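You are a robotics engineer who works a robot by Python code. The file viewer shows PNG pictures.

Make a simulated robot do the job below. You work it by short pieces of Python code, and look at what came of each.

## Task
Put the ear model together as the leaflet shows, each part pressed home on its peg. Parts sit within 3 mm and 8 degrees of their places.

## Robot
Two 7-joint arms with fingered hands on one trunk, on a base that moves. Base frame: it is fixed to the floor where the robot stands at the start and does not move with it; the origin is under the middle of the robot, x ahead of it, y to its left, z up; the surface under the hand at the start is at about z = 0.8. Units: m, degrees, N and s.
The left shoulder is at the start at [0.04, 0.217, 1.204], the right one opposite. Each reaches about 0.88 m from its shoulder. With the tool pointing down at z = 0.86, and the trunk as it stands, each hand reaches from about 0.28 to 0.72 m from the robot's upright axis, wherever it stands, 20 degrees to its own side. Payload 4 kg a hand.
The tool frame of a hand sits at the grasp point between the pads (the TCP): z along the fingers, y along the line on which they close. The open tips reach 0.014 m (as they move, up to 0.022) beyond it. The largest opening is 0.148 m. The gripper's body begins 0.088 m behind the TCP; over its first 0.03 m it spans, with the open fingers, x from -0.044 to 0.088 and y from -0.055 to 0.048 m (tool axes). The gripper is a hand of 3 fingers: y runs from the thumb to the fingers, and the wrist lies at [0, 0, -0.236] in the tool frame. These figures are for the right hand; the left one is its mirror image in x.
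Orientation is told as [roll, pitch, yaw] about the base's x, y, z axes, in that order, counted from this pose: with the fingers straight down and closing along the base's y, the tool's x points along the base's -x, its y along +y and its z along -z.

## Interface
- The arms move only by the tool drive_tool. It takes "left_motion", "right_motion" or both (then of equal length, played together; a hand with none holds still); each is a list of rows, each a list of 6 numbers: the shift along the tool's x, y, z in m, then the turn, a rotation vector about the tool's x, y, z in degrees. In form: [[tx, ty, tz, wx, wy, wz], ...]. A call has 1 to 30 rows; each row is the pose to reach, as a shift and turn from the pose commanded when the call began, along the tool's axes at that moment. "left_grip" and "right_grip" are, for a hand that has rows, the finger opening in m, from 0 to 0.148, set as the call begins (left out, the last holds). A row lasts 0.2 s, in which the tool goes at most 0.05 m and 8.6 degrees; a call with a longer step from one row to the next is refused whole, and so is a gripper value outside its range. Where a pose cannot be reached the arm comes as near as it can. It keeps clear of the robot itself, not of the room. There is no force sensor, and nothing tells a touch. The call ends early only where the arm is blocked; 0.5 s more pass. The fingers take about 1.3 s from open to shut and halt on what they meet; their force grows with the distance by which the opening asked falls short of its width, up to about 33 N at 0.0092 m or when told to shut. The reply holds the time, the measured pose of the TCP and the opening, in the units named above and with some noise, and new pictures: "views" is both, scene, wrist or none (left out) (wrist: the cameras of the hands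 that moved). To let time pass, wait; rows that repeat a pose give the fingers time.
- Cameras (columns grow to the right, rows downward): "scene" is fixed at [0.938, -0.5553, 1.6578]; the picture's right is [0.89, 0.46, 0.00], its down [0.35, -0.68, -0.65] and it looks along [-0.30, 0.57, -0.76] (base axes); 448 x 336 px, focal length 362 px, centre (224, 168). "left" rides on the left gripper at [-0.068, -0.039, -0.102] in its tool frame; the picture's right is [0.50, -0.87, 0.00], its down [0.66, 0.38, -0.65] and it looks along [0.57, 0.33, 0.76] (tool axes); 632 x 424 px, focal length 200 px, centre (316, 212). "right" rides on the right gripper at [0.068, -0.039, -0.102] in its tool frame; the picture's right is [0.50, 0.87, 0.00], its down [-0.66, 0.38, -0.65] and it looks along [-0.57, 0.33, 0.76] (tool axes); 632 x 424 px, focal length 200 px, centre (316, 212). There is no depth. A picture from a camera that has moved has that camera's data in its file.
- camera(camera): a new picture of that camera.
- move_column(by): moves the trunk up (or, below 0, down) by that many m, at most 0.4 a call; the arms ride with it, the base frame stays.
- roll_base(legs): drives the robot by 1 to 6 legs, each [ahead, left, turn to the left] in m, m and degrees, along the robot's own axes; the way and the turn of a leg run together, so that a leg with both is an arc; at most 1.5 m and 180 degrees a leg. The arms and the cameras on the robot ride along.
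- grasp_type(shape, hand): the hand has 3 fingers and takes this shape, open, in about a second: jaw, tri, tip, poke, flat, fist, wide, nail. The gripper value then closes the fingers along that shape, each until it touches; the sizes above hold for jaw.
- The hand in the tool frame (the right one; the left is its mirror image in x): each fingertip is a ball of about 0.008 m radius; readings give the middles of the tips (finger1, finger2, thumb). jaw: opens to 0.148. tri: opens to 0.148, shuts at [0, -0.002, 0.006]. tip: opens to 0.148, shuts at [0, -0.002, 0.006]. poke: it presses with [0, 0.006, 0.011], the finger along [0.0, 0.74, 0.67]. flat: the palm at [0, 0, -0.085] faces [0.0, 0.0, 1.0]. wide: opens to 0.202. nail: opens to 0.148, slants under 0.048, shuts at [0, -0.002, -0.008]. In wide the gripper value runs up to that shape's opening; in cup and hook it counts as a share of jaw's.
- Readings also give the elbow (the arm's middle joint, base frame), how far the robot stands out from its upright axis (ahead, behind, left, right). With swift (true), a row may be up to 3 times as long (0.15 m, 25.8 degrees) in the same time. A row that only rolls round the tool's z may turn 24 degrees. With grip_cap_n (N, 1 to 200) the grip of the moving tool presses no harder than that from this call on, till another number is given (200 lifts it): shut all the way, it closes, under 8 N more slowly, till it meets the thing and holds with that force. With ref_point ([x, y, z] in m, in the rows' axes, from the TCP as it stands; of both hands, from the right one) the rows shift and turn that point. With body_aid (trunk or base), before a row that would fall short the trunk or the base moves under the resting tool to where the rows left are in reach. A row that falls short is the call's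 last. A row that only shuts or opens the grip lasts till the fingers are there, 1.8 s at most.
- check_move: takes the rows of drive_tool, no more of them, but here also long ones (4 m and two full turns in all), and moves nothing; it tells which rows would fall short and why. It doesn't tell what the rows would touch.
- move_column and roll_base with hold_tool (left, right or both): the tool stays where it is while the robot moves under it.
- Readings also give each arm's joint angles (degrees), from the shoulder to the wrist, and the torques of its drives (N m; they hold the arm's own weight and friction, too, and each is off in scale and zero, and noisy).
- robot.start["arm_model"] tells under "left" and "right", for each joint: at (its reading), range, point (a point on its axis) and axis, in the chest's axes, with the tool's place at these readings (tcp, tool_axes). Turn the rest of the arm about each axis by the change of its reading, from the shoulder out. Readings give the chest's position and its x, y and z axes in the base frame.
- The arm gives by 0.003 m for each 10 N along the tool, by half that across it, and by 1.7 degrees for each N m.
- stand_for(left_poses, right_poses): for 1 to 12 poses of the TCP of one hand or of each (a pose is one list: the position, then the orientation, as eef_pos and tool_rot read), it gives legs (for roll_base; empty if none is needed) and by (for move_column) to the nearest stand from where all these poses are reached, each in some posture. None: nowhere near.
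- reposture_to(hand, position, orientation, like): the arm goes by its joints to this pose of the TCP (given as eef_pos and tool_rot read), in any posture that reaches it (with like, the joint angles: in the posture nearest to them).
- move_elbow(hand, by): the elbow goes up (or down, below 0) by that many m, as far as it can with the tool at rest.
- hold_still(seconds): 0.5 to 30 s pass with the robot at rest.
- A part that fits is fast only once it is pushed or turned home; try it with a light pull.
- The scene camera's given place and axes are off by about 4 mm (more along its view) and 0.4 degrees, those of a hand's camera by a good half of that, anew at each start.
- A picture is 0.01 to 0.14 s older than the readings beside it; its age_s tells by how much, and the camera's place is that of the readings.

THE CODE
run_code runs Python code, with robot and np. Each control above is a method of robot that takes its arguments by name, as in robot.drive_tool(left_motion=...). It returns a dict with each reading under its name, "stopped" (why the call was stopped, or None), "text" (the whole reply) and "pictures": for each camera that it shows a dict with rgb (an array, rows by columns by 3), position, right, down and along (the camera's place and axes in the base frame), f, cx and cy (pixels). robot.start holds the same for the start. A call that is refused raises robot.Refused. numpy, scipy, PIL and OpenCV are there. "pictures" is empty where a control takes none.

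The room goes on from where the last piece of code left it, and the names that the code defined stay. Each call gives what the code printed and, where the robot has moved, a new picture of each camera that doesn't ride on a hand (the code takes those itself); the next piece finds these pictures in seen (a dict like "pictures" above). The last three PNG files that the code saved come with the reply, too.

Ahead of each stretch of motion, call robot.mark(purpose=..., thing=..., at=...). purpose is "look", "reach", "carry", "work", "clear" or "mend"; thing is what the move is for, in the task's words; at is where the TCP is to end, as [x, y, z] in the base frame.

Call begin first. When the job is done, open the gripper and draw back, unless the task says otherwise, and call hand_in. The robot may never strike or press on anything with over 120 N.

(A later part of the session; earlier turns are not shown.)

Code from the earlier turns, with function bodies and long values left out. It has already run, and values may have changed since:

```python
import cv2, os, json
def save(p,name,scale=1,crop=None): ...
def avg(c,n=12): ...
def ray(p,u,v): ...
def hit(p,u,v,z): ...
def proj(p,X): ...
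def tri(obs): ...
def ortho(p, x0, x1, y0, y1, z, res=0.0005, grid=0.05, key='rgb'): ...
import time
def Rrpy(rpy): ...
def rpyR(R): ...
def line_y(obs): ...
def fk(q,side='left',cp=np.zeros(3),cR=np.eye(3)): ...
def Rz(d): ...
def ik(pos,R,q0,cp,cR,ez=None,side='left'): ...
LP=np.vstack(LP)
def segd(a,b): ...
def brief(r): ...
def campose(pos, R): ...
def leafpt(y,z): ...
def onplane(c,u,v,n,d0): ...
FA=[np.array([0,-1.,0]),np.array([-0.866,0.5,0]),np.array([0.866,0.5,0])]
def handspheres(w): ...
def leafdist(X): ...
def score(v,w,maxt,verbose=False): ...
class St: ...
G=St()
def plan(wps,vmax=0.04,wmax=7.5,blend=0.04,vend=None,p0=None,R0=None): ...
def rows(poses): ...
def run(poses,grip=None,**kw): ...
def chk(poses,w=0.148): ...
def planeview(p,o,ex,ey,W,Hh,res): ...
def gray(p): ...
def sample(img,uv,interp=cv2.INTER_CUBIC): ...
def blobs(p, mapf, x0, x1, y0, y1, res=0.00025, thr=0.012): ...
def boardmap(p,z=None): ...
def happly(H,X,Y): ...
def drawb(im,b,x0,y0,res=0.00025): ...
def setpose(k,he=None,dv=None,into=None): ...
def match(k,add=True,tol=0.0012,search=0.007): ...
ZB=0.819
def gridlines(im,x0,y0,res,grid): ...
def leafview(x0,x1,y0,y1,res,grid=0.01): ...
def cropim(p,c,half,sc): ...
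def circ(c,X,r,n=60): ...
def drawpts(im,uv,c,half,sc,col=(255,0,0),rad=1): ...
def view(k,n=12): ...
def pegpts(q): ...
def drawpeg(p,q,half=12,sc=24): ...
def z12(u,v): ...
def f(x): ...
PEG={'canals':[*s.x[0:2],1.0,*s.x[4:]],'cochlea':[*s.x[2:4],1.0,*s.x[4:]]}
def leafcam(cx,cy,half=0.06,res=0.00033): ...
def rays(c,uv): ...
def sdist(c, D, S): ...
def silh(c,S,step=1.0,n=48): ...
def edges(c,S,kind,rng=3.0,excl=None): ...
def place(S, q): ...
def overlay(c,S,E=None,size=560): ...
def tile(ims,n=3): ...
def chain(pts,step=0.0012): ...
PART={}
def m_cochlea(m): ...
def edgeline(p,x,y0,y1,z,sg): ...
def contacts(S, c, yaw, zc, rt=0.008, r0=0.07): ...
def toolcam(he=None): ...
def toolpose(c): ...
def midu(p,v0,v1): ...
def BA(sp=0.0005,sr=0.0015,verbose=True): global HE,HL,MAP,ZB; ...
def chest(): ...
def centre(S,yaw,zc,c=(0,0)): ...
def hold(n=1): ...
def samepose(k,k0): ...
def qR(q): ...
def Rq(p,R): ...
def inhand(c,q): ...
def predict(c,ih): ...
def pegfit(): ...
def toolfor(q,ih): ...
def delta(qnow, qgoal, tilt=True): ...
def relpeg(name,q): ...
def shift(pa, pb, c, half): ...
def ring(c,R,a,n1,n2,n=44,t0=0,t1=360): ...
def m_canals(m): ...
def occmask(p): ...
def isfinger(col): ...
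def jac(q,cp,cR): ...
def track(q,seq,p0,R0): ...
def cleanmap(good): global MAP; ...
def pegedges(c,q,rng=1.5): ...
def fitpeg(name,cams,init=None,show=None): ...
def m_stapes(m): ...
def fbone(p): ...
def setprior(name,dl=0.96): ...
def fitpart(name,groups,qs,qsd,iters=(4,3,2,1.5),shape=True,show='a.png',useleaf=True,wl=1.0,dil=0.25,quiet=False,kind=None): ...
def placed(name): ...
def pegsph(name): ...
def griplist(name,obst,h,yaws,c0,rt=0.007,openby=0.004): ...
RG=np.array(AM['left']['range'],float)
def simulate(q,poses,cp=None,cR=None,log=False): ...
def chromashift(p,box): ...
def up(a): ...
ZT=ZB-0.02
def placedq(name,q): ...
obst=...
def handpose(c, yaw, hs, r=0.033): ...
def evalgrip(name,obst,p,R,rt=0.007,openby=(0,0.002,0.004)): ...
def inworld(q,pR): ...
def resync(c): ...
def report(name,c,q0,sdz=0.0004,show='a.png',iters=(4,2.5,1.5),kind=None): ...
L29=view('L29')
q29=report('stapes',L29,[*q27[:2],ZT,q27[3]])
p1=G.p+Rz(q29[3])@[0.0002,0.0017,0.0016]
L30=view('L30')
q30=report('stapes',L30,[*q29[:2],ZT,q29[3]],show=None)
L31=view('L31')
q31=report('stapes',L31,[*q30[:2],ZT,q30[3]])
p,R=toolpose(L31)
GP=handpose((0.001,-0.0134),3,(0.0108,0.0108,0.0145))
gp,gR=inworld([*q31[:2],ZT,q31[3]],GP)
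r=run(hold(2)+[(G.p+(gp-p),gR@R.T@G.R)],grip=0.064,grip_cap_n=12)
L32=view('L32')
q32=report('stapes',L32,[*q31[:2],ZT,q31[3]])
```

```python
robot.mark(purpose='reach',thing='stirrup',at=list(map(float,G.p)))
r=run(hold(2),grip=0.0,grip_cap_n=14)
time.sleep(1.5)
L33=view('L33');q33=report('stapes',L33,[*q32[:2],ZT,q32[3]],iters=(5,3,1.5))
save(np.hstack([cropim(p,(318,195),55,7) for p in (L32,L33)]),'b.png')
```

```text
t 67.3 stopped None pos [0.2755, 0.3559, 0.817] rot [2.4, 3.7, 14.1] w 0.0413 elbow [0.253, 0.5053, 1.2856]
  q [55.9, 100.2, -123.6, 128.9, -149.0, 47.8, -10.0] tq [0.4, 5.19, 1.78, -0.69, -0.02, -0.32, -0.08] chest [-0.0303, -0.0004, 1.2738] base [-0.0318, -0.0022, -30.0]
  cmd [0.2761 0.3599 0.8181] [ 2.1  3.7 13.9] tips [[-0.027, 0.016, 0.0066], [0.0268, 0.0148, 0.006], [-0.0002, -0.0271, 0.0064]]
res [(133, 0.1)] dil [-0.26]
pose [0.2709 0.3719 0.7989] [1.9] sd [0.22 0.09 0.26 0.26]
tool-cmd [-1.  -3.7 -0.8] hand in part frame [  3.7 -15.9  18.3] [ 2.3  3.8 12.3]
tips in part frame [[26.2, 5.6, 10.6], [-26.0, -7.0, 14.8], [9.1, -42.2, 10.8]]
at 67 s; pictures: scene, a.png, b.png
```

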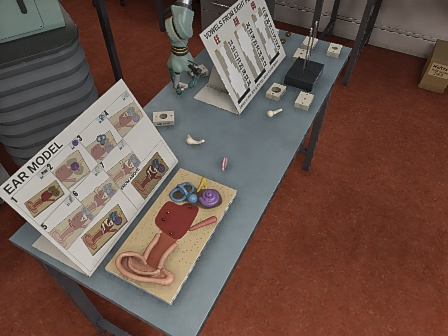

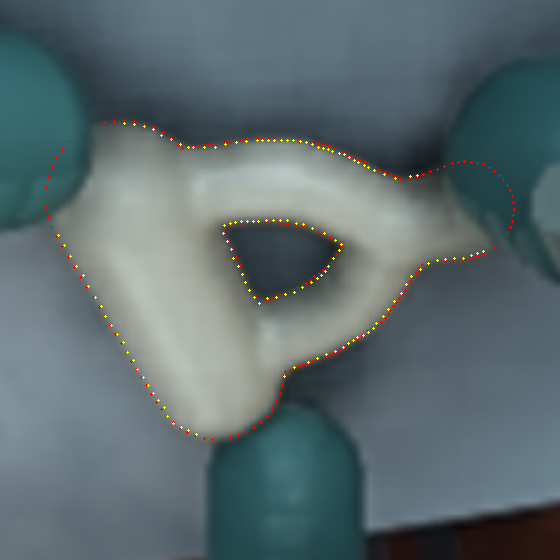

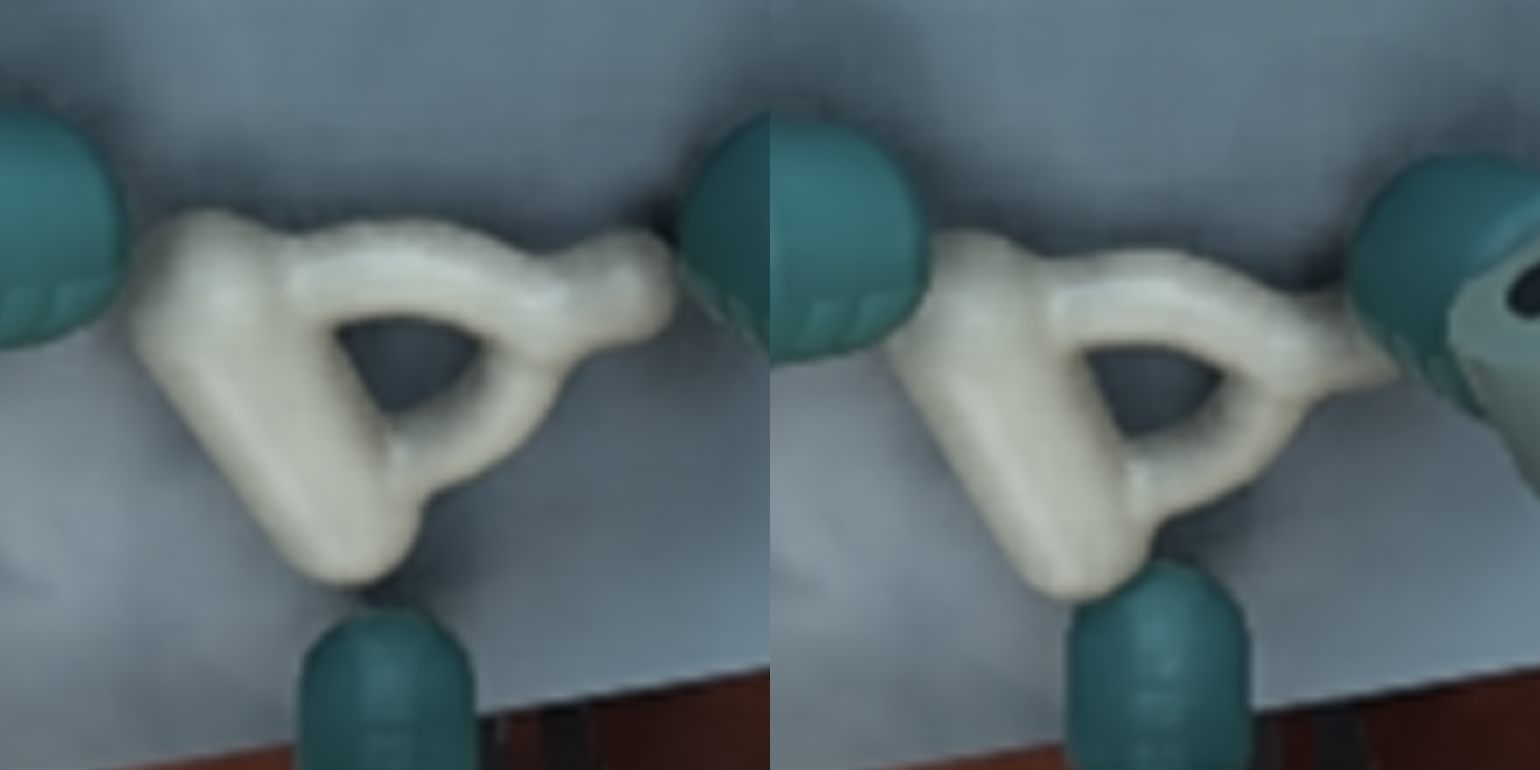

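```python
p,R=toolpose(L33)
GP=handpose((0.0007,-0.0130),3,(0.0105,0.0105,0.014));gp,gR=inworld([*q33[:2],ZT,q33[3]],GP);print(gp-p,rpyR(gR),rpyR(R))
robot.mark(purpose='mend',thing='stirrup',at=list(map(float,gp)))
r=run(hold(3)+plan([(G.p+(gp-p),gR@R.T@G.R)]),grip=0.068,grip_cap_n=200)
time.sleep(0.5)
L34=view('L34');q34=report('stapes',L34,[*q33[:2],ZT,q33[3]]);print('wanted',GP[0]*1000,rpyR(GP[1]))
save(np.hstack([cropim(p,(318,195),55,7) for p in (L33,L34)]),'b.png')
```

```text
[-0.00270245  0.00263375 -0.00058237] [2.02814329 3.5077247  4.91652919] [ 2.33274642  3.8491258  14.12236224]
t 70.0 stopped None pos [0.272, 0.3587, 0.8166] rot [1.9, 3.4, 4.9] w 0.0655 elbow [0.2521, 0.5051, 1.2843]
  q [53.8, 100.2, -123.0, 129.3, -151.8, 46.9, -16.5] tq [0.31, 6.91, 2.05, -0.33, -0.15, -0.11, -0.2] chest [-0.0303, -0.0004, 1.2738] base [-0.0318, -0.0023, -30.0]
  cmd [0.2734 0.3625 0.8175] [1.8 3.4 4.7] tips [[-0.0355, 0.0195, 0.0066], [0.0357, 0.0204, 0.0063], [-0.0006, -0.0409, 0.0062]]
res [(76, 0.39)] dil [-0.04]
pose [0.2709 0.3694 0.7991] [0.7] sd [0.29 0.15 0.35 0.61]
tool-cmd [-1.9 -4.  -1.4] hand in part frame [  0.4 -10.9  17. ] [1.9 3.4 4. ]
tips in part frame [[34.0, 11.3, 8.9], [-36.9, 7.2, 13.5], [3.4, -51.4, 9.4]]
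wanted [  1.07768788 -13.19244158  17.65167444] [2.02814329 3.5077247  3.06210871]
at 70 s; pictures: scene, a.png, b.png
```

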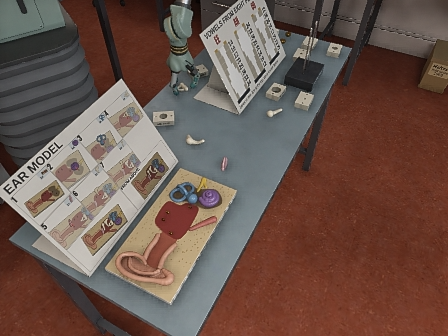

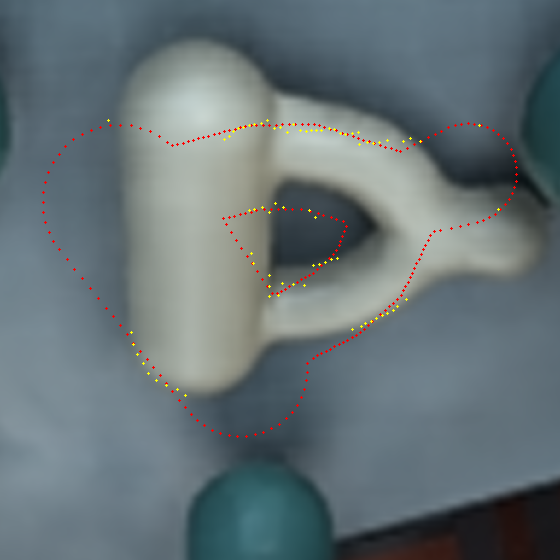

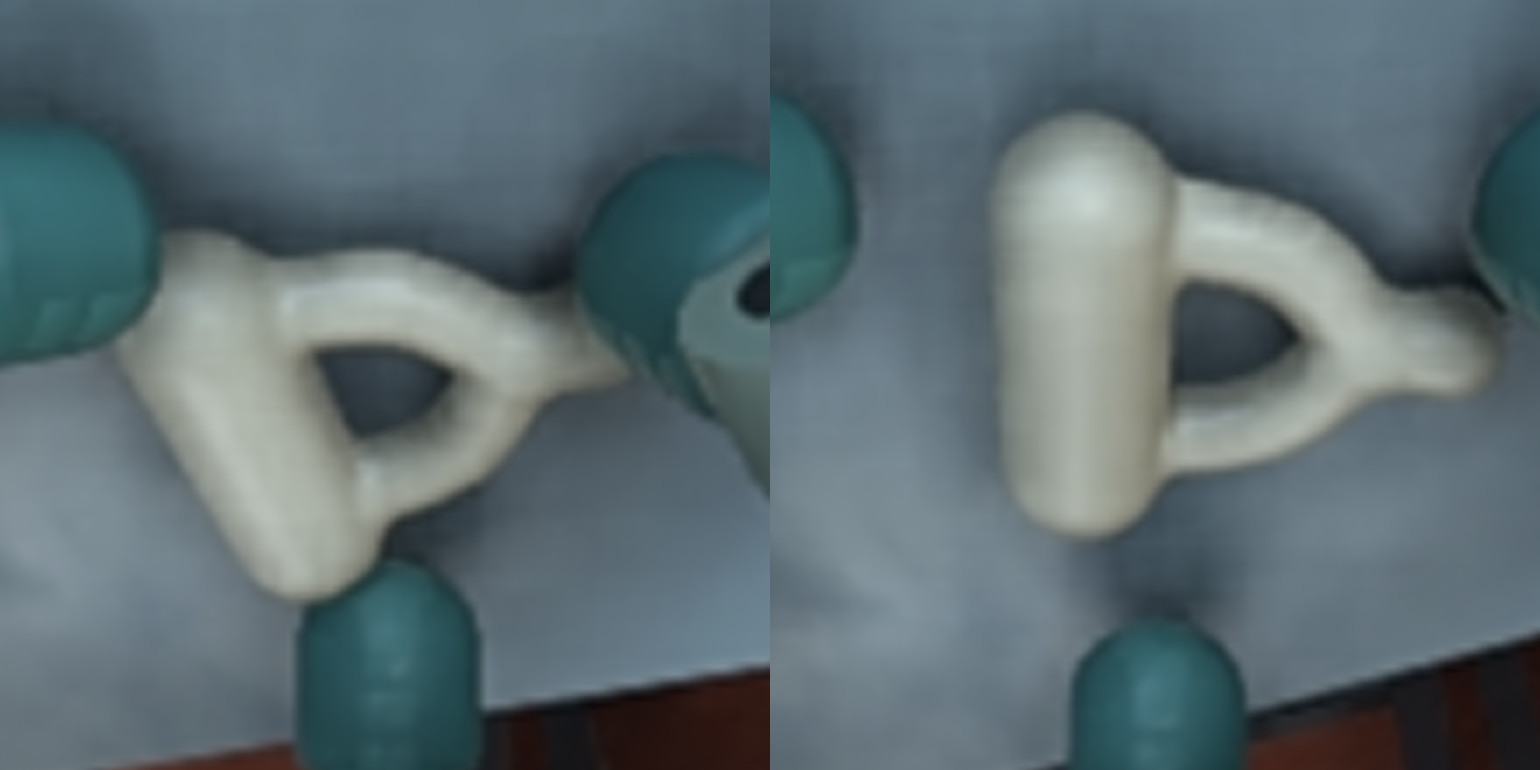

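```python
q34=report('stapes',L34,[0.2775,0.3655,ZT,-25],iters=(6,4,2.5,1.5))
def gripcalc(name,obst,yaw,hs,c0,dT=0.002,rt=0.007,ks=(1,1.5,2),openby=(0,0.003),S=None,show=True,dAB=0.0):
    S=PART[name]['fn'](PART[name]['m']) if S is None else S;O=obst.copy();O[:,:2]-=PEG[name][:2];c=np.array(c0,float);rr=np.arange(0.06,0.004,-0.0002);rm=0.03
    for it in range(14):
        p,R=handpose(c,yaw,hs,rm);D_=np.array([R@a for a in FA]);X=[];N=[];r_=[]
        for a in FA:
            P_=p+(rr[:,None]*a+[0,0,0.006])@R.T;D=np.linalg.norm(P_[:,None]-S[None,:,:3],axis=2)-S[None,:,3]-rt;dm=D.min(1)
            if dm.min()>0 or dm[0]<0: return None
            k=np.argmax(dm<0);j=D[k].argmin();n=P_[k]-S[j,:3];X.append(P_[k]);N.append(n/np.linalg.norm(n));r_.append(rr[k]+0.0002*(-dm[k])/(dm[k-1]-dm[k]))
        r_=np.array(r_);rm=r_.mean();e=r_+[dT,dAB,-dAB];e-=e.mean()
        if np.abs(e).max()<0.0002: break
        c=c+(e@D_[:,:2])*0.4
    else:
        if np.abs(e).max()>0.001: return None
    X=np.array(X);N=np.array(N);C=X-N*rt;A=np.zeros((9,9));ang=[]
    for i in range(3):
        A[:3,3*i:3*i+3]=np.eye(3);A[3:6,3*i:3*i+3]=np.cross(np.eye(3),C[i]).T*30;A[6+i,3*i:3*i+3]=-D_[i]
    for k in ks:
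        F=np.linalg.lstsq(A,np.r_[np.zeros(6),k,1,1],rcond=1e-6)[0].reshape(3,3);ang.append(np.degrees(np.arccos((-F*N).sum(1)/np.linalg.norm(F,axis=1))))
    cl=np.array([[(np.linalg.norm(np.array([x+d*(o+s*0.35)-R[:,2]*s for s in (0,0.008,0.016)])[:,None]-O[None,:,:3],axis=2)-O[None,:,3]-0.008).min()*1000 for x,d in zip(X,D_)] for o in openby])
    bary=np.linalg.solve(np.vstack([C[:,:2].T,np.ones(3)]),[0,0,1])
    if show: print(yaw,'c',np.round(c*1000,1),'r %.1f'%(rm*1000),'ang',*[np.round(a).astype(int) for a in ang],'cl',np.round(cl.min(1),1),'peg',np.round(bary,1),'tips',np.round(X[:,:2]*1000).astype(int).tolist())
    return dict(c=c,r=r_,ang=np.array(ang),cl=cl,bary=bary,X=X,p=p,R=R)
print('thumb on head');[gripcalc('stapes',obst,y,(0.0088,0.0088,0.0123),(0,-0.012)) for y in (-3,3,9)]
print('thumb at +x end');[gripcalc('stapes',obst,y+120,(0.0088,0.0123,0.0088),(0,-0.012)) for y in (-6,-3,0,3,6,9,12,27,33)]
print('thumb at -x end');[gripcalc('stapes',obst,y-120,(0.0123,0.0088,0.0088),(0,-0.012)) for y in (-3,0,3,6,9,12,15,18,21,27,33)];
```

```text
res [(178, 0.1)] dil [-0.33]
pose [0.2779 0.364  0.7985] [-27.9] sd [0.17 0.08 0.23 0.17]
tool-cmd [-1.9 -4.  -1.4] hand in part frame [-3.1 -7.8 17.6] [ 1.9  3.4 32.6]
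tips in part frame [[15.8, 27.7, 9.6], [-44.5, -9.9, 14.2], [18.9, -42.0, 10.0]]
thumb on head
-3 c [ -0.1 -15.6] r 33.5 ang [24 32 27] [24 47 38] [24 61 50] cl [-0.5 -2.2] peg [0.  0.5 0.5] tips [[-2, -48], [30, 0], [-29, 3]]
3 c [  1.3 -15.7] r 33.6 ang [23 25 33] [23 39 46] [22 53 59] cl [ 0.7 -1.1] peg [0.  0.5 0.5] tips [[3, -48], [30, 3], [-29, 0]]
9 c [  2.5 -14.7] r 33.2 ang [35 16 38] [34 29 52] [34 42 64] cl [2.1 0.2] peg [0.  0.5 0.5] tips [[7, -46], [29, 7], [-29, -3]]
thumb at +x end
114 c [  0.7 -13.2] r 33.7 ang [30 21 26] [30 26 20] [30 35 23] cl [-1.2 -2.6] peg [0.5 0.5 0. ] tips [[30, 0], [-27, 7], [-3, -47]]
117 c [  1.2 -13.3] r 34.0 ang [27 22 21] [27 23 22] [27 32 29] cl [-1.  -2.5] peg [0.5 0.5 0. ] tips [[30, 1], [-28, 5], [-1, -48]]
120 c [  1.6 -13.3] r 34.1 ang [23 23 21] [23 22 27] [23 29 37] cl [-0.9 -2.5] peg [0.5 0.5 0. ] tips [[30, 3], [-28, 4], [2, -48]]
123 c [  2.1 -13.1] r 34.1 ang [19 25 24] [19 21 34] [20 26 45] cl [-0.5 -2.2] peg [0.5 0.5 0. ] tips [[29, 5], [-29, 3], [4, -48]]
126 c [  2.5 -12.7] r 33.9 ang [15 28 30] [16 21 42] [16 25 53] cl [-0.  -1.7] peg [0.5 0.5 0. ] tips [[29, 6], [-29, 1], [6, -47]]
129 c [  2.8 -12.1] r 33.5 ang [12 29 37] [13 22 50] [13 23 62] cl [ 0.5 -1.2] peg [0.5 0.5 0.1] tips [[28, 8], [-29, 0], [8, -46]]
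132 c [  3.  -11.1] r 33.0 ang [12 31 46] [11 22 60] [11 23 72] cl [ 1.  -0.8] peg [0.5 0.5 0.1] tips [[26, 10], [-29, -1], [10, -44]]
147 c [ 0.1 -6.5] r 27.8 ang [43 34 33] [42 24 44] [41 21 55] cl [ 2.2 -0. ] peg [0.5 0.4 0.1] tips [[14, 15], [-28, -5], [13, -32]]
153 c [ 0.5 -6.8] r 26.6 ang [36 41 30] [34 30 41] [34 23 51] cl [0.  0.2] peg [0.5 0.4 0.1] tips [[12, 15], [-27, -8], [15, -30]]
thumb at -x end
-123 c [ -0.7 -12.9] r 34.0 ang [22 25 22] [23 37 12] [23 48 17] cl [-1.2 -2.7] peg [0.5 0.  0.5] tips [[-28, 5], [-3, -48], [30, 3]]
-120 c [ -0.4 -13.2] r 34.1 ang [25 22 19] [25 30 12] [26 41 20] cl [-0.7 -2.3] peg [0.5 0.  0.5] tips [[-29, 3], [0, -48], [30, 4]]
-117 c [  0.1 -13.3] r 34.1 ang [28 21 16] [28 25 13] [28 34 23] cl [-0.2 -2. ] peg [0.5 0.  0.5] tips [[-29, 2], [2, -48], [29, 6]]
-114 c [  0.6 -13.2] r 34.0 ang [31 24 13] [31 22 15] [31 27 27] cl [ 0.5 -1.3] peg [0.5 0.  0.5] tips [[-29, 0], [4, -48], [29, 7]]
-111 c [  1.  -12.9] r 33.7 ang [33 30 12] [33 22 19] [33 23 31] cl [ 1.2 -0.7] peg [0.5 0.  0.5] tips [[-29, -1], [6, -47], [28, 9]]
-108 c [  1.2 -12.5] r 33.2 ang [36 36 12] [36 26 23] [36 22 36] cl [2.1 0.2] peg [0.5 0.  0.5] tips [[-29, -3], [8, -46], [26, 10]]
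-105 c [  1.5 -11.9] r 32.6 ang [39 45 14] [38 33 28] [38 25 41] cl [2.5 0.1] peg [0.5 0.1 0.5] tips [[-29, -4], [10, -44], [25, 12]]
-102 c [  1.4 -11. ] r 31.9 ang [40 54 19] [39 41 35] [38 31 48] cl [ 1.4 -1.2] peg [0.4 0.1 0.5] tips [[-28, -5], [11, -42], [23, 13]]
-99 c [  1.1 -10. ] r 30.9 ang [41 64 26] [40 51 42] [39 39 55] cl [ 1.  -1.9] peg [0.4 0.1 0.5] tips [[-28, -5], [12, -39], [21, 14]]
-93 c [-0.5 -8.9] r 28.4 ang [46 83 43] [44 69 60] [43 57 72] cl [ 2.5 -0.5] peg [0.4 0.1 0.5] tips [[-27, -7], [13, -35], [15, 15]]
-87 c [-0.8 -8.4] r 26.4 ang [48 34 39] [46 27 55] [46 27 68] cl [-0.4 -0.3] peg [0.3 0.1 0.5] tips [[-26, -10], [14, -31], [11, 15]]
at 70 s; pictures: a.png
```

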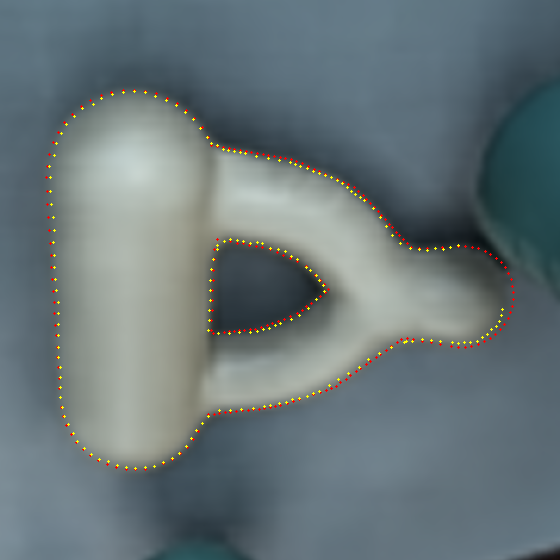

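```python
print(G.p,rpyR(G.R))
print(G.r['text'])
```

```text
[0.27337928 0.36249593 0.81752435] [1.78567335 3.36898051 4.68896785]
t: 70.0
left_eef_pos: [0.272, 0.3587, 0.8166]
left_tool_rot: [1.9, 3.4, 4.9]
left_gripper_width: 0.0655
left_shape: jaw
left_fingertips: [[-0.0355, 0.0195, 0.0066], [0.0357, 0.0204, 0.0063], [-0.0006, -0.0409, 0.0062]]
left_joint angles: [53.8, 100.2, -123.0, 129.3, -151.8, 46.9, -16.5]
left_joint torques: [0.31, 6.91, 2.05, -0.33, -0.15, -0.11, -0.2]
left_elbow: [0.2521, 0.5051, 1.2843]
right_eef_pos: [0.2069, -0.2967, 1.1963]
right_tool_rot: [0.0, 0.1, -29.9]
right_gripper_width: 0.1481
right_shape: jaw
right_fingertips: [[0.0709, 0.0409, 0.0056], [-0.0715, 0.0408, 0.0058], [0.0001, -0.0826, 0.0058]]
right_joint angles: [102.8, 35.3, -72.0, 124.4, -114.3, 131.4, 136.1]
right_joint torques: [14.0, -0.8, 5.32, -1.48, 0.07, 0.02, 0.2]
right_elbow: [0.0636, -0.5209, 1.355]
left joints allow a turn about the tool's z of: [160.0, -200.0]
trunk travel left (down, up): [-0.445, 0.06]
robot x, y, heading: [-0.0318, -0.0023, -30.0]
stands out: [0.44, 0.276, 0.651, 0.474]
chest position: [-0.0303, -0.0004, 1.2738]
chest axes: [[0.8668, -0.4986, -0.0019], [0.4986, 0.8668, -0.0003], [0.0018, -0.0007, 1.0]]
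at 70 s; pictures: none, as the robot has not moved
```

```python
print(np.round(PART['stapes']['m'],1))
save(L34['rgb'],'a.png')
```

```text
[  0.   -0.1   1.3  14.8   8.6   6.    5.8   4.7  13.3  11.3 -15.3   8.6
 -20.7 -28.6   4.5   4.5 -36.1   4.9   5.5]
at 70 s; pictures: a.png
```

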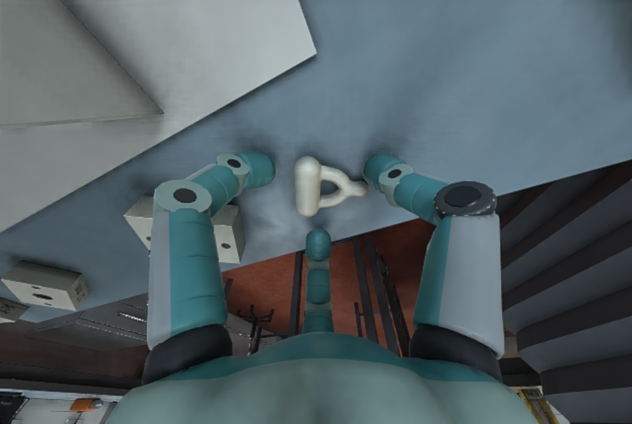

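```python
print(q34)
for yaw in (-110,-113,-116,-119):
    for hs in ((0.0123,0.0088,0.0088),(0.0115,0.0085,0.0088)):
        g=gripcalc('stapes',obst,yaw,hs,(0.0005,-0.0132),dT=0.001)
print(RG)
print(toolpose(L34)[0],rpyR(toolpose(L34)[1]))
```

```text
[  0.27792108   0.36398023   0.79846322 -27.88864812]
-110 c [  1.7 -13.1] r 33.4 ang [35 34 12] [35 25 18] [34 22 30] cl [ 1.6 -0.3] peg [0.5 0.  0.5] tips [[-29, -2], [7, -46], [28, 9]]
-110 c [  1.5 -13.1] r 33.6 ang [33 32 11] [33 23 18] [33 20 30] cl [ 0.9 -1. ] peg [0.5 0.  0.5] tips [[-29, -2], [7, -46], [28, 9]]
-113 c [  1.3 -13.4] r 33.8 ang [32 27 14] [32 21 15] [32 24 26] cl [ 0.8 -1.1] peg [0.5 0.  0.5] tips [[-29, -1], [5, -47], [29, 7]]
-113 c [  1.1 -13.4] r 33.9 ang [30 25 13] [30 20 15] [30 23 26] cl [ 0.  -1.9] peg [0.5 0.  0.5] tips [[-29, 0], [5, -47], [28, 7]]
-116 c [  0.8 -13.5] r 34.0 ang [29 22 17] [29 22 13] [29 30 23] cl [-0.  -1.8] peg [0.5 0.  0.5] tips [[-29, 1], [3, -48], [29, 6]]
-116 c [  0.6 -13.5] r 34.2 ang [27 20 16] [27 21 13] [27 29 23] cl [-0.7 -2.5] peg [0.5 0.  0.5] tips [[-29, 1], [3, -48], [29, 6]]
-119 c [  0.3 -13.7] r 34.1 ang [26 21 20] [27 27 12] [27 36 19] cl [-0.4 -2.2] peg [0.5 0.  0.5] tips [[-29, 2], [1, -48], [30, 4]]
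-119 c [  0.2 -13.6] r 34.2 ang [24 19 20] [25 26 12] [25 36 19] cl [-1.2 -3. ] peg [0.5 0.  0.5] tips [[-29, 3], [1, -48], [30, 4]]
[[ -66.  170.]
 [ -23.  147.]
 [-147.  147.]
 [   2.  144.]
 [-164.  164.]
 [-164.  164.]
 [-172.  172.]]
[0.27148647 0.35852076 0.81609833] [1.92120184 3.41256608 4.72376075]
at 70 s; pictures: none, as the robot has not moved
```

```python
resync(L34)
GS=handpose((0.0011,-0.0134),-114,(0.0140,0.0105,0.0105),0.034)
pg,Rg=inworld([q34[0],q34[1],0.799,q34[3]],GS);print(pg,rpyR(Rg))
up=np.array([0,0,1.])
P=plan([(G.p+up*0.021,G.R),((G.p+pg)/2+up*0.024,-70),(pg+up*0.019,Rg)],vmax=0.02,wmax=8.2,blend=0.004)
for p,R in P: print(np.round(p,4),np.round(rpyR(R),1))
chk(P,0.066)
q,pts,cl=simulate(G.r['left_joint angles'],P+[(pg,Rg)]);print(np.round(q),cl)
# carry
pp,Rp=inworld([*PEG['stapes'][:2],ZB,0],GS);print(pp,rpyR(Rp))
P2=plan([(pg+up*0.047,Rg),((0.277,0.30,0.864),-125),((0.33,0.205,0.864),-110),((0.50,0.15,0.885),-110),(pp+up*0.05,Rp),(pp+up*0.015,Rp)],p0=pg,R0=Rg,vmax=0.04,blend=0.05)
q2,_,cl=simulate(q,P2+[(pp,Rp)],log=True)
```

```text
[0.27287935 0.35129828 0.81665254] [-3.93206330e+00 -1.27222187e-14 -1.41888648e+02]
[0.2715 0.3585 0.8226] [1.9 3.4 4.7]
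[0.2715 0.3584 0.836 ] [1.7 3.4 1.7]
[0.2716 0.358  0.8371] [ 1.1  3.2 -6.3]
[0.2717 0.3576 0.8377] [  0.5   2.9 -14.3]
[0.2717 0.3572 0.8382] [  0.1   2.5 -22.3]
[0.2718 0.3568 0.8386] [ -0.2   2.1 -30.3]
[0.2719 0.3564 0.839 ] [ -0.4   1.6 -38.2]
[0.272  0.3561 0.8392] [ -0.5   1.3 -46.2]
[0.272  0.3557 0.8394] [ -0.5   1.  -54.2]
[0.2721 0.3553 0.8395] [ -0.5   0.8 -62.2]
[0.2722 0.3549 0.8395] [ -0.5   0.7 -70.1]
[0.2723 0.3545 0.8393] [ -0.5   0.8 -78.1]
[0.2723 0.3541 0.8391] [ -0.6   0.9 -86.1]
[0.2724 0.3537 0.8388] [ -0.9   1.  -94.1]
[0.2725 0.3533 0.8383] [  -1.3    1.1 -102.1]
[0.2726 0.3529 0.8377] [  -1.9    1.2 -110. ]
[0.2726 0.3525 0.8372] [  -2.4    1.1 -118. ]
[0.2727 0.3521 0.8367] [  -2.9    0.8 -126. ]
[0.2728 0.3517 0.8362] [  -3.5    0.5 -133.9]
[0.2729 0.3514 0.8358] [-3.800e+00  1.000e-01 -1.399e+02]
[0.2729 0.3513 0.8357] [  -3.9    0.  -141.9]
21 every row is in reach
left fingertips at the last pose, as now bent (base frame): [[0.258, 0.315, 0.829], [0.314, 0.358, 0.829], [0.248, 0.385, 0.833]]
min leaflet clearance 0.04214441403175363
[  23.   97.  -95.  131. -159.   48. -152.] 0.1122515985706409
[ 0.59169966 -0.11572155  0.83688292] [  -3.9320633    0.        -114.       ]
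[0.273 0.351 0.829] [  23.   99.  -95.  133. -158.   48. -153.] [0.28 0.49 1.3 ] 0.114 0.0
[0.274 0.341 0.861] [  24.  103.  -92.  138. -155.   51. -152.] [0.27 0.5  1.32] 0.114 0.0
[0.276 0.319 0.864] [  27.  101.  -93.  141. -158.   54. -144.] [0.27 0.5  1.31] 0.116 0.0
[0.282 0.293 0.864] [  29.   98.  -92.  142. -159.   59. -136.] [0.28 0.49 1.29] 0.115 0.0
[0.3   0.259 0.864] [  32.   93.  -88.  143. -156.   68. -133.] [0.3  0.48 1.27] 0.105 0.0
[0.321 0.226 0.864] [  36.   87.  -84.  141. -153.   76. -131.] [0.32 0.47 1.24] 0.093 0.0
[0.35  0.202 0.867] [  40.   83.  -81.  138. -149.   81. -133.] [0.33 0.45 1.22] 0.08 0.0
[0.386 0.187 0.871] [  43.   80.  -78.  132. -144.   84. -138.] [0.34 0.44 1.21] 0.071 0.0
[0.422 0.175 0.875] [  47.   77.  -77.  126. -140.   87. -144.] [0.36 0.43 1.21] 0.07 0.0
[0.458 0.163 0.88 ] [  50.   74.  -75.  119. -137.   89. -150.] [0.37 0.41 1.2 ] 0.075 0.0
[0.491 0.143 0.883] [  54.   69.  -75.  112. -136.   92. -155.] [0.39 0.39 1.19] 0.081 0.0
[0.513 0.112 0.885] [  57.   64.  -75.  106. -136.   96. -157.] [0.41 0.36 1.18] 0.084 0.0
[0.526 0.076 0.886] [  60.   58.  -76.  101. -137.   99. -159.] [0.42 0.33 1.17] 0.085 0.0
[0.538 0.039 0.886] [  62.   52.  -77.   95. -138.  101. -160.] [0.44 0.29 1.17] 0.091 0.0
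[0.551 0.003 0.886] [  65.   46.  -78.   89. -138.  102. -162.] [0.45 0.25 1.16] 0.112 0.0
[ 0.563 -0.033  0.886] [  67.   39.  -79.   81. -137.  103. -165.] [0.45 0.21 1.16] 0.131 0.0
[ 0.576 -0.07   0.887] [  69.   33.  -79.   71. -136.  103. -168.] [0.46 0.17 1.16] 0.141 0.0
[ 0.588 -0.106  0.886] [  74.   26.  -88.   59. -127.   97. -170.] [0.46 0.12 1.18] 0.151 0.0
[ 0.592 -0.116  0.862] [  74.   22.  -94.   52. -121.   92. -170.] [0.45 0.1  1.18] 0.143 0.0
[ 0.592 -0.116  0.852] [  73.   21.  -94.   51. -121.   91. -171.] [0.45 0.09 1.17] 0.139 0.0
[ 0.592 -0.116  0.837] [  73.   20.  -96.   48. -118.   88. -171.] [0.45 0.09 1.17] 0.134 0.0
at 70 s; pictures: scene
```

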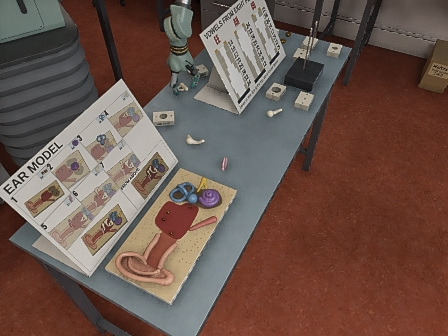

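```python
for dy in (0,-5,-10):
    PP=[P[2],P[10],P[-1],(pg,Rg)]+P2[::2]+[(pp,Rp),(pp,Rz(dy)@Rp)]
    r=robot.check_move(left_motion=rows(PP));print(dy,r['text'][:400],{k:v for k,v in r.items() if k not in('text','pictures')})
for yaw in (117,120,123):
    for hs in ((0.0088,0.0123,0.0088),(0.0088,0.0135,0.0088)):
        g=gripcalc('stapes',obst,yaw,hs,(0.0014,-0.0133),dT=0.001)
```

```text
0 every row is in reach
left fingertips at the last pose, as now bent (base frame): [[0.596, -0.155, 0.829], [0.625, -0.091, 0.829], [0.555, -0.098, 0.833]] {'stopped': None, 'every row is in reach': '', 'left fingertips at the last pose, as now bent (base frame)': [[0.596, -0.155, 0.829], [0.625, -0.091, 0.829], [0.555, -0.098, 0.833]]}
-5 every row is in reach
left fingertips at the last pose, as now bent (base frame): [[0.593, -0.155, 0.829], [0.627, -0.094, 0.829], [0.557, -0.095, 0.833]] {'stopped': None, 'every row is in reach': '', 'left fingertips at the last pose, as now bent (base frame)': [[0.593, -0.155, 0.829], [0.627, -0.094, 0.829], [0.557, -0.095, 0.833]]}
-10 left hand would fall short: row 16 (row 16: joint 7 at its end (1 is at the shoulder); short by 0.001 m and 4.0 degrees; another posture of the arm reaches the last pose; with body_aid the robot looks for a place from which the rows are in reach)
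left fingertips at the last pose, as now bent (base frame): [[0.589, -0.155, 0.829], [0.628, -0.097, 0.829], [0.558, -0.092, 0.833]] {'stopped': None, 'left hand would fall short': 'row 16 (row 16: joint 7 at its end (1 is at the shoulder); short by 0.001 m and 4.0 degrees; another posture of the arm reaches the last pose; with body_aid the robot looks for a place from which the rows are in reach)', 'left fingertips at the last pose, as now bent (base frame)': [[0.589, -0.155, 0.829], [0.628, -0.097, 0.829], [0.558, -0.092, 0.833]]}
117 c [  0.7 -13.7] r 33.9 ang [27 23 22] [27 22 21] [27 30 28] cl [-1.  -2.6] peg [0.5 0.5 0. ] tips [[30, 1], [-28, 5], [-1, -48]]
117 c [  0.9 -13.9] r 33.7 ang [28 26 22] [28 26 22] [28 32 29] cl [ 0.3 -1.2] peg [0.5 0.5 0. ] tips [[30, 1], [-27, 4], [-1, -48]]
120 c [  1.2 -13.7] r 34.0 ang [23 25 21] [24 21 26] [24 27 35] cl [-0.7 -2.3] peg [0.5 0.5 0. ] tips [[30, 3], [-28, 3], [1, -48]]
120 c [  1.4 -13.9] r 33.8 ang [24 28 21] [25 25 26] [25 30 36] cl [ 0.6 -0.9] peg [0.5 0.5 0. ] tips [[30, 3], [-28, 3], [1, -48]]
123 c [  1.6 -13.5] r 34.0 ang [19 27 23] [20 21 32] [20 25 43] cl [-0.3 -2. ] peg [0.5 0.5 0. ] tips [[29, 5], [-29, 2], [3, -48]]
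123 c [  1.9 -13.6] r 33.8 ang [20 30 24] [21 25 33] [21 28 44] cl [ 1.  -0.6] peg [0.5 0.5 0. ] tips [[29, 4], [-28, 2], [4, -48]]
at 70 s; pictures: scene
```

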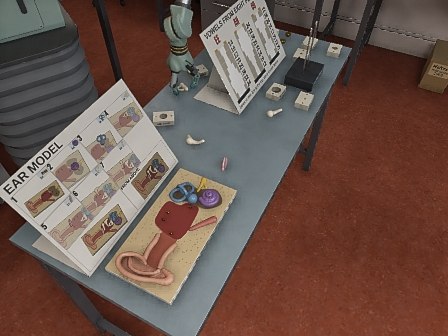

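```python
g=gripcalc('stapes',obst,117.5,(0.0088,0.0128,0.0088),(0.0008,-0.0138),dT=0.001)
GS=handpose(g['c'],117.5,(0.0105,0.0145,0.0105),0.034)
pg,Rg=inworld([q34[0],q34[1],0.799,q34[3]],GS);print(pg,rpyR(Rg))
P=plan([(G.p+up*0.021,G.R),((G.p+pg)/2+up*0.023,45),(pg+up*0.019,Rg)],vmax=0.02,wmax=8.2,blend=0.004)
chk(P,0.066)
q,pts,cl=simulate(G.r['left_joint angles'],P+[(pg,Rg)]);print(np.round(q),cl)
pp,Rp=inworld([*PEG['stapes'][:2],ZB,0],GS);print(pp,rpyR(Rp))
P2=plan([(pg+up*0.047,Rg),((0.277,0.30,0.864),92),((0.33,0.205,0.864),100),((0.50,0.15,0.885),110),(pp+up*0.05,Rp),(pp+up*0.015,Rp)],p0=pg,R0=Rg,vmax=0.04,blend=0.05)
q2,_,cl=simulate(q,P2+[(pp,Rp)],log=True)
chk([P[5],P[-1],(pg,Rg)]+P2,0.06)
print(LP.min(0),LP.max(0),len(LP))
```

```text
117.5 c [  0.8 -13.8] r 33.9 ang [27 25 21] [27 24 21] [27 31 29] cl [-0.2 -1.6] peg [0.5 0.5 0. ] tips [[30, 1], [-28, 4], [-1, -48]]
[0.27240543 0.35100008 0.81681489] [ 2.25035406 -3.89073412 89.53490628]
14 every row is in reach
left fingertips at the last pose, as now bent (base frame): [[0.254, 0.387, 0.834], [0.253, 0.318, 0.829], [0.314, 0.352, 0.829]]
min leaflet clearance 0.04233825880945212
[  80.  102. -144.  132. -156.   59.   63.] 0.11244105188623182
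[ 0.59142027 -0.11620678  0.83704526] [  2.25035406  -3.89073412 117.4235544 ]
[0.272 0.351 0.83 ] [  79.  105. -140.  134. -154.   62.   59.] [0.22 0.52 1.27] 0.117 0.0
[0.274 0.337 0.863] [  78.  109. -132.  139. -152.   68.   54.] [0.2  0.52 1.28] 0.115 0.0
[0.28  0.299 0.864] [  82.  104. -136.  142. -155.   69.   64.] [0.22 0.52 1.26] 0.116 0.0
[0.297 0.264 0.864] [  86.   96. -139.  143. -156.   72.   74.] [0.27 0.5  1.25] 0.108 0.0
[0.317 0.231 0.864] [  89.   87. -139.  142. -154.   72.   84.] [0.32 0.47 1.25] 0.095 0.0
[0.346 0.205 0.866] [  90.   81. -137.  138. -148.   72.   89.] [0.35 0.44 1.25] 0.086 0.0
[0.381 0.188 0.87 ] [  92.   77. -135.  133. -141.   71.   88.] [0.37 0.42 1.26] 0.087 0.0
[0.418 0.177 0.875] [  94.   74. -133.  127. -134.   70.   85.] [0.39 0.41 1.26] 0.097 0.0
[0.455 0.165 0.879] [  95.   71. -131.  120. -127.   69.   82.] [0.4  0.39 1.27] 0.113 0.0
[0.488 0.146 0.883] [  95.   66. -129.  113. -121.   68.   80.] [0.42 0.37 1.27] 0.12 0.0
[0.511 0.115 0.885] [  94.   61. -127.  107. -116.   68.   80.] [0.43 0.33 1.27] 0.111 0.0
[0.525 0.078 0.886] [  93.   54. -125.  102. -113.   69.   80.] [0.45 0.3  1.27] 0.103 0.0
[0.537 0.041 0.886] [  92.   48. -123.   96. -110.   70.   80.] [0.46 0.26 1.27] 0.109 0.0
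[0.55  0.004 0.886] [  91.   42. -121.   89. -106.   72.   79.] [0.47 0.22 1.26] 0.119 0.0
[ 0.563 -0.032  0.886] [  89.   36. -120.   80. -103.   74.   76.] [0.47 0.18 1.26] 0.13 0.0
[ 0.575 -0.069  0.887] [  88.   30. -119.   71. -100.   76.   73.] [0.47 0.14 1.25] 0.141 0.0
[ 0.588 -0.106  0.886] [  86.   22. -118.   59.  -97.   79.   67.] [0.47 0.1  1.24] 0.151 0.0
[ 0.591 -0.116  0.862] [  83.   19. -118.   51.  -96.   79.   64.] [0.46 0.08 1.22] 0.143 0.0
[ 0.591 -0.116  0.852] [  82.   18. -117.   50.  -96.   78.   64.] [0.46 0.07 1.21] 0.139 0.0
[ 0.591 -0.116  0.837] [  80.   17. -117.   47.  -95.   77.   63.] [0.45 0.07 1.2 ] 0.134 0.0
22 every row is in reach
left fingertips at the last pose, as now bent (base frame): [[0.558, -0.093, 0.849], [0.59, -0.155, 0.844], [0.628, -0.096, 0.844]]
min leaflet clearance 0.04110356070028524
[ 0.32  -0.374  0.8  ] [0.54 0.76 1.09] 2400
at 70 s; pictures: scene
```

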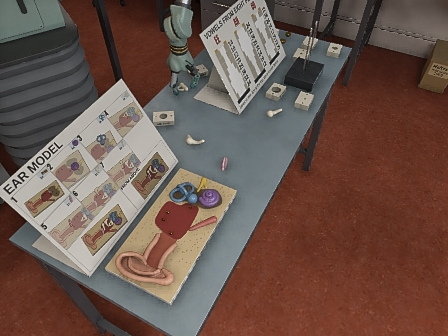

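```python
robot.mark(purpose='mend',thing='stirrup',at=[float(x) for x in pg])
run(P,0.060)
L35=view('L35')
q35=report('stapes',L35,q34,kind='bone')
save(L35,'b.png')
```

```text
t 73.4 stopped None pos [0.2735, 0.3515, 0.8352] rot [2.3, -4.1, 89.8] w 0.0604 elbow [0.2372, 0.5116, 1.2833]
  q [73.0, 102.2, -137.6, 132.6, -155.8, 58.0, 64.3] tq [1.16, 1.8, 2.67, 0.46, -0.13, -0.12, -0.07] chest [-0.0311, 0.0005, 1.286] base [-0.0317, -0.0022, -30.0]
  cmd [0.2724 0.351  0.8358] [ 2.3 -3.9 89.5] tips [[-0.0326, 0.0191, 0.0059], [0.0334, 0.0186, 0.0054], [0.0, -0.0373, 0.005]]
res [(128, 0.12)] dil [-0.16]
pose [0.279  0.365  0.7982] [-28.7] sd [0.11 0.15 0.29 0.19]
tool-cmd [ 1.6  2.  -2. ] hand in part frame [  1.4 -13.   35.6] [  2.2  -4.1 118.4]
tips in part frame [[-31.2, 6.8, 32.7], [0.5, -50.9, 28.5], [33.8, 5.1, 29.2]]
at 73 s; pictures: scene, a.png, b.png
```

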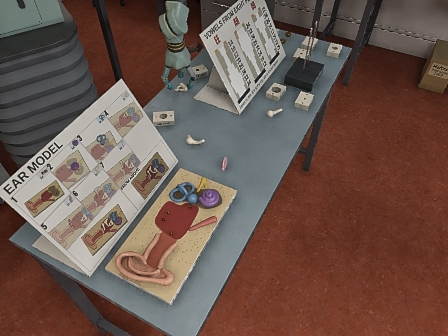

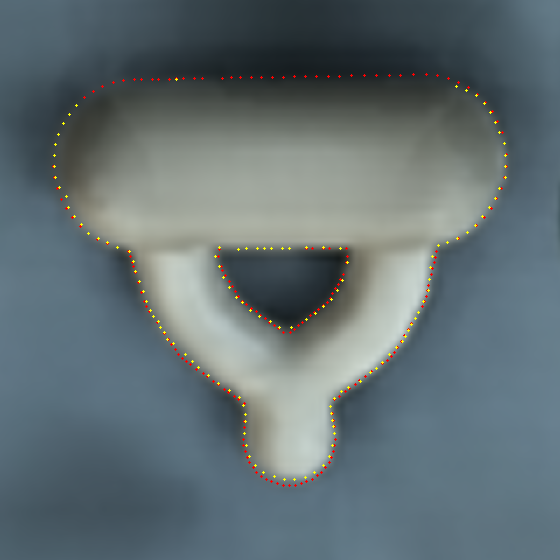

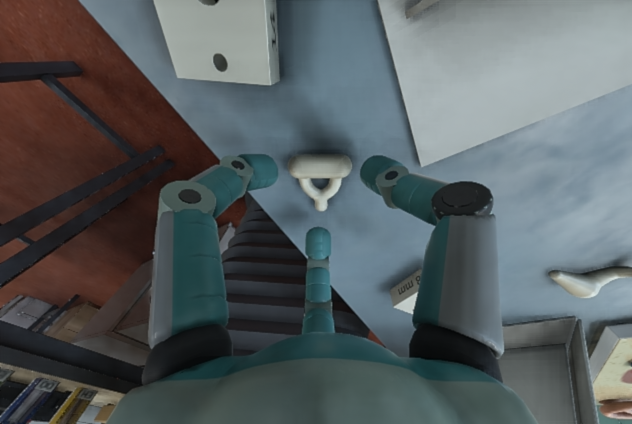

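```python
p,R=toolpose(L35);pt,Rt=inworld(q35,GS)
d=pt-p;print(np.round(d*1000,1));d[2]=-0.0195
pg2=G.p+d;Rg2=Rz(-0.9)@G.R
robot.mark(purpose='reach',thing='stirrup',at=[float(x) for x in pg2])
run(plan([(pg2,Rg2)],vmax=0.008))
L36=view('L36');q36=report('stapes',L36,q35,kind='bone')
```

```text
[ -0.7  -0.9 -17.7]
t 74.8 stopped None pos [0.2735, 0.3517, 0.8168] rot [2.4, -3.9, 88.9] w 0.0606 elbow [0.2551, 0.5054, 1.2742]
  q [73.5, 98.2, -141.9, 129.9, -158.2, 54.3, 69.7] tq [0.69, 2.05, 1.63, -0.36, -0.09, -0.16, -0.09] chest [-0.0311, 0.0004, 1.286] base [-0.0318, -0.0022, -30.0]
  cmd [0.2717 0.3501 0.8163] [ 2.3 -3.9 88.6] tips [[-0.0326, 0.0191, 0.0059], [0.0319, 0.0195, 0.0066], [0.0, -0.0373, 0.005]]
res [(146, 0.08)] dil [-0.11]
pose [0.2796 0.3653 0.7985] [-28.8] sd [0.11 0.14 0.26 0.14]
tool-cmd [3.  3.1 0.1] hand in part frame [  1.6 -13.   18. ] [  2.5  -3.8 117.8]
tips in part frame [[-30.9, 7.1, 15.1], [-1.3, -50.0, 10.1], [34.1, 4.7, 11.4]]
at 75 s; pictures: scene, a.png
```

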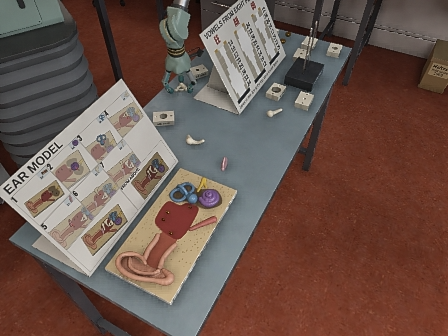

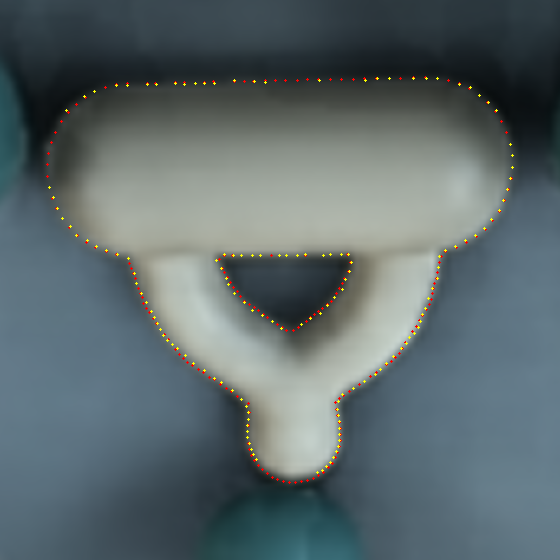

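```python
run([(G.p+up*0.0006,G.R)]*3,0.049)
L37=view('L37');q37=report('stapes',L37,q36,kind='bone')
save(L37,'b.png',3,(220,110,420,290))
```

```text
t 76.1 stopped None pos [0.2749, 0.352, 0.8175] rot [2.4, -4.1, 89.0] w 0.0374 elbow [0.2549, 0.5027, 1.2759]
  q [73.5, 98.4, -141.6, 130.0, -158.2, 54.7, 69.4] tq [0.63, 2.48, 1.98, -0.4, 0.14, -0.4, -0.14] chest [-0.0311, 0.0004, 1.286] base [-0.0317, -0.0022, -30.0]
  cmd [0.2717 0.3501 0.8169] [ 2.3 -3.9 88.6] tips [[-0.0168, 0.0098, 0.0029], [0.0129, 0.0067, 0.0004], [0.0011, -0.0226, 0.0039]]
res [(39, 0.29)] dil [-0.17]
pose [0.2759 0.3666 0.7984] [-17.] sd [0.23 0.2  0.37 0.59]
tool-cmd [0.7 2.5 0.4] hand in part frame [  0.8 -14.3  19. ] [  2.4  -4.1 105.9]
tips in part frame [[-13.4, -0.7, 17.7], [-2.1, -28.5, 17.9], [22.5, -8.9, 14.0]]
at 76 s; pictures: scene, a.png, b.png
```

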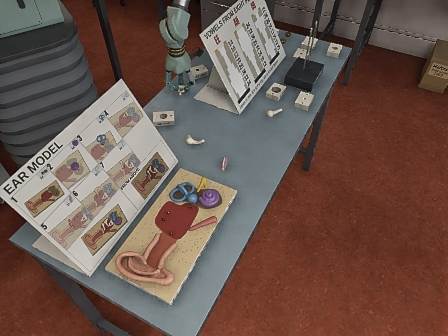

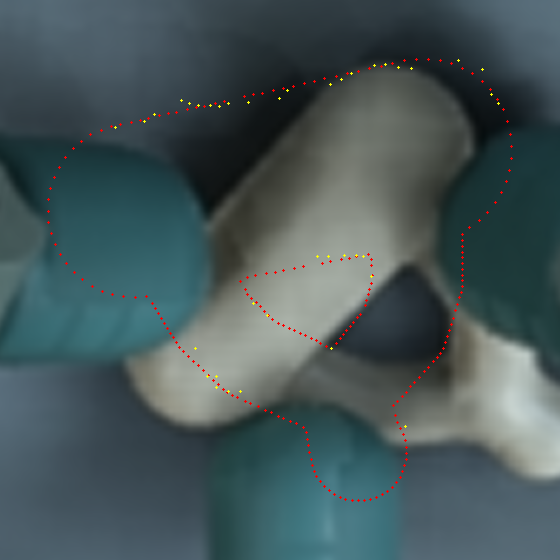

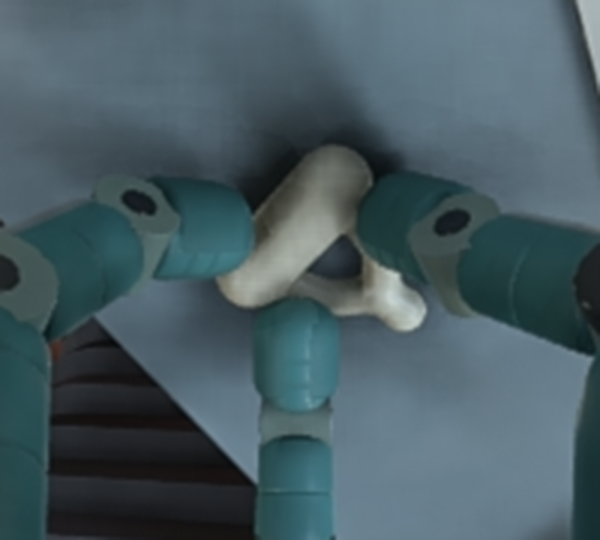

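```python
L37['occ']=occmask(L37)
q37=report('stapes',L37,[0.2715,0.3585,0.7985,22.,0,0],sdz=0.001,kind='bone',iters=(8,6,4,2.5,1.5))
print(G.r['left_fingertips'])
import matplotlib
```

```text
res [(90, 0.09)] dil [-0.15]
pose [0.2727 0.3587 0.7988] [19.6  0.6  1.2] sd [0.24 0.38 0.64 0.26 0.56 0.66]
tool-cmd [0.7 2.5 0.4] hand in part frame [-2.6 -5.2 18.6] [ 1.3 -3.5 69.4]
tips in part frame [[-5.9, 14.1, 17.0], [-13.4, -14.9, 17.6], [18.2, -13.9, 14.2]]
[[-0.0168, 0.0098, 0.0029], [0.0129, 0.0067, 0.0004], [0.0011, -0.0226, 0.0039]]
Traceback (most recent call last):
  File "code93", line 4, in <module>
    import matplotlib
ModuleNotFoundError: No module named 'matplotlib'
at 76 s; pictures: a.png
```

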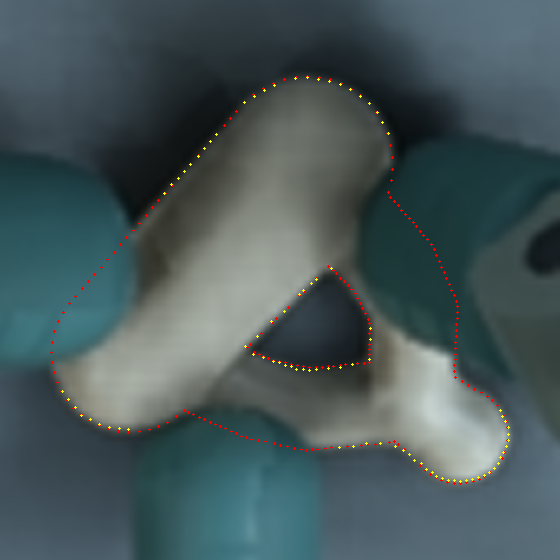

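```python
def freemap(name,obst,S,half=60,sc=7,rt=0.008):
    O=obst.copy();O[:,:2]-=PEG[name][:2]
    xs=(np.arange(2*half*sc)/sc-half)/1000;X,Y=np.meshgrid(xs,-xs)
    H=np.zeros_like(X);T=np.zeros_like(X);T2=np.zeros_like(X)
    for o in O:
        d2=(X-o[0])**2+(Y-o[1])**2
        H=np.maximum(H,np.where(d2<(o[3]+rt)**2,o[2]+np.sqrt(np.maximum((o[3]+rt)**2-d2,0)),0))
        T=np.maximum(T,np.where(d2<o[3]**2,o[2]+np.sqrt(np.maximum(o[3]**2-d2,0)),0))
    for o in S:
        d2=(X-o[0])**2+(Y-o[1])**2
        T2=np.maximum(T2,np.where(d2<o[3]**2,o[2]+np.sqrt(np.maximum(o[3]**2-d2,0)),0))
    im=np.zeros(X.shape+(3,),np.uint8);im[...,2]=np.clip(T*8000+60*(T>0),0,255);im[...,0]=im[...,1]=np.clip(T2*10000+60*(T2>0),0,255)
    for lv,col in ((0.009,(0,255,0)),(0.012,(255,255,0)),(0.015,(255,128,0)),(0.018,(255,0,0))):
        cs,_=cv2.findContours((H>lv).astype(np.uint8),cv2.RETR_LIST,cv2.CHAIN_APPROX_NONE);cv2.drawContours(im,cs,-1,col,1)
    for g in range(-half,half,10):
        for h in range(-half,half,10): cv2.drawMarker(im,((g+half)*sc,(half-h)*sc),(255,255,255),0,4,1)
        cv2.putText(im,str(g),((g+half)*sc-8,12),0,0.4,(255,255,255),1);cv2.putText(im,str(g),(0,(half-g)*sc+4),0,0.4,(255,255,255),1)
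    return im
Sst=PART['stapes']['fn'](PART['stapes']['m'])
print(obst[:,2].min(),obst[:,2].max(),len(obst)); print(np.round(PART['canals']['m'],1))
save(freemap('stapes',obst,Sst),'b.png')
```

```text
0.003915814759635485 0.023935355180846357 314
[ -0.1  -0.4   7.9  14.1 -18.1   5.1   6.2   7.2 -42.6  -6.1   4.4  19.6
 -33.   24.    4.4  17.7 -38.8   8.6   7.4  18.7 -16.7   4.2  17. ]
at 76 s; pictures: b.png
```

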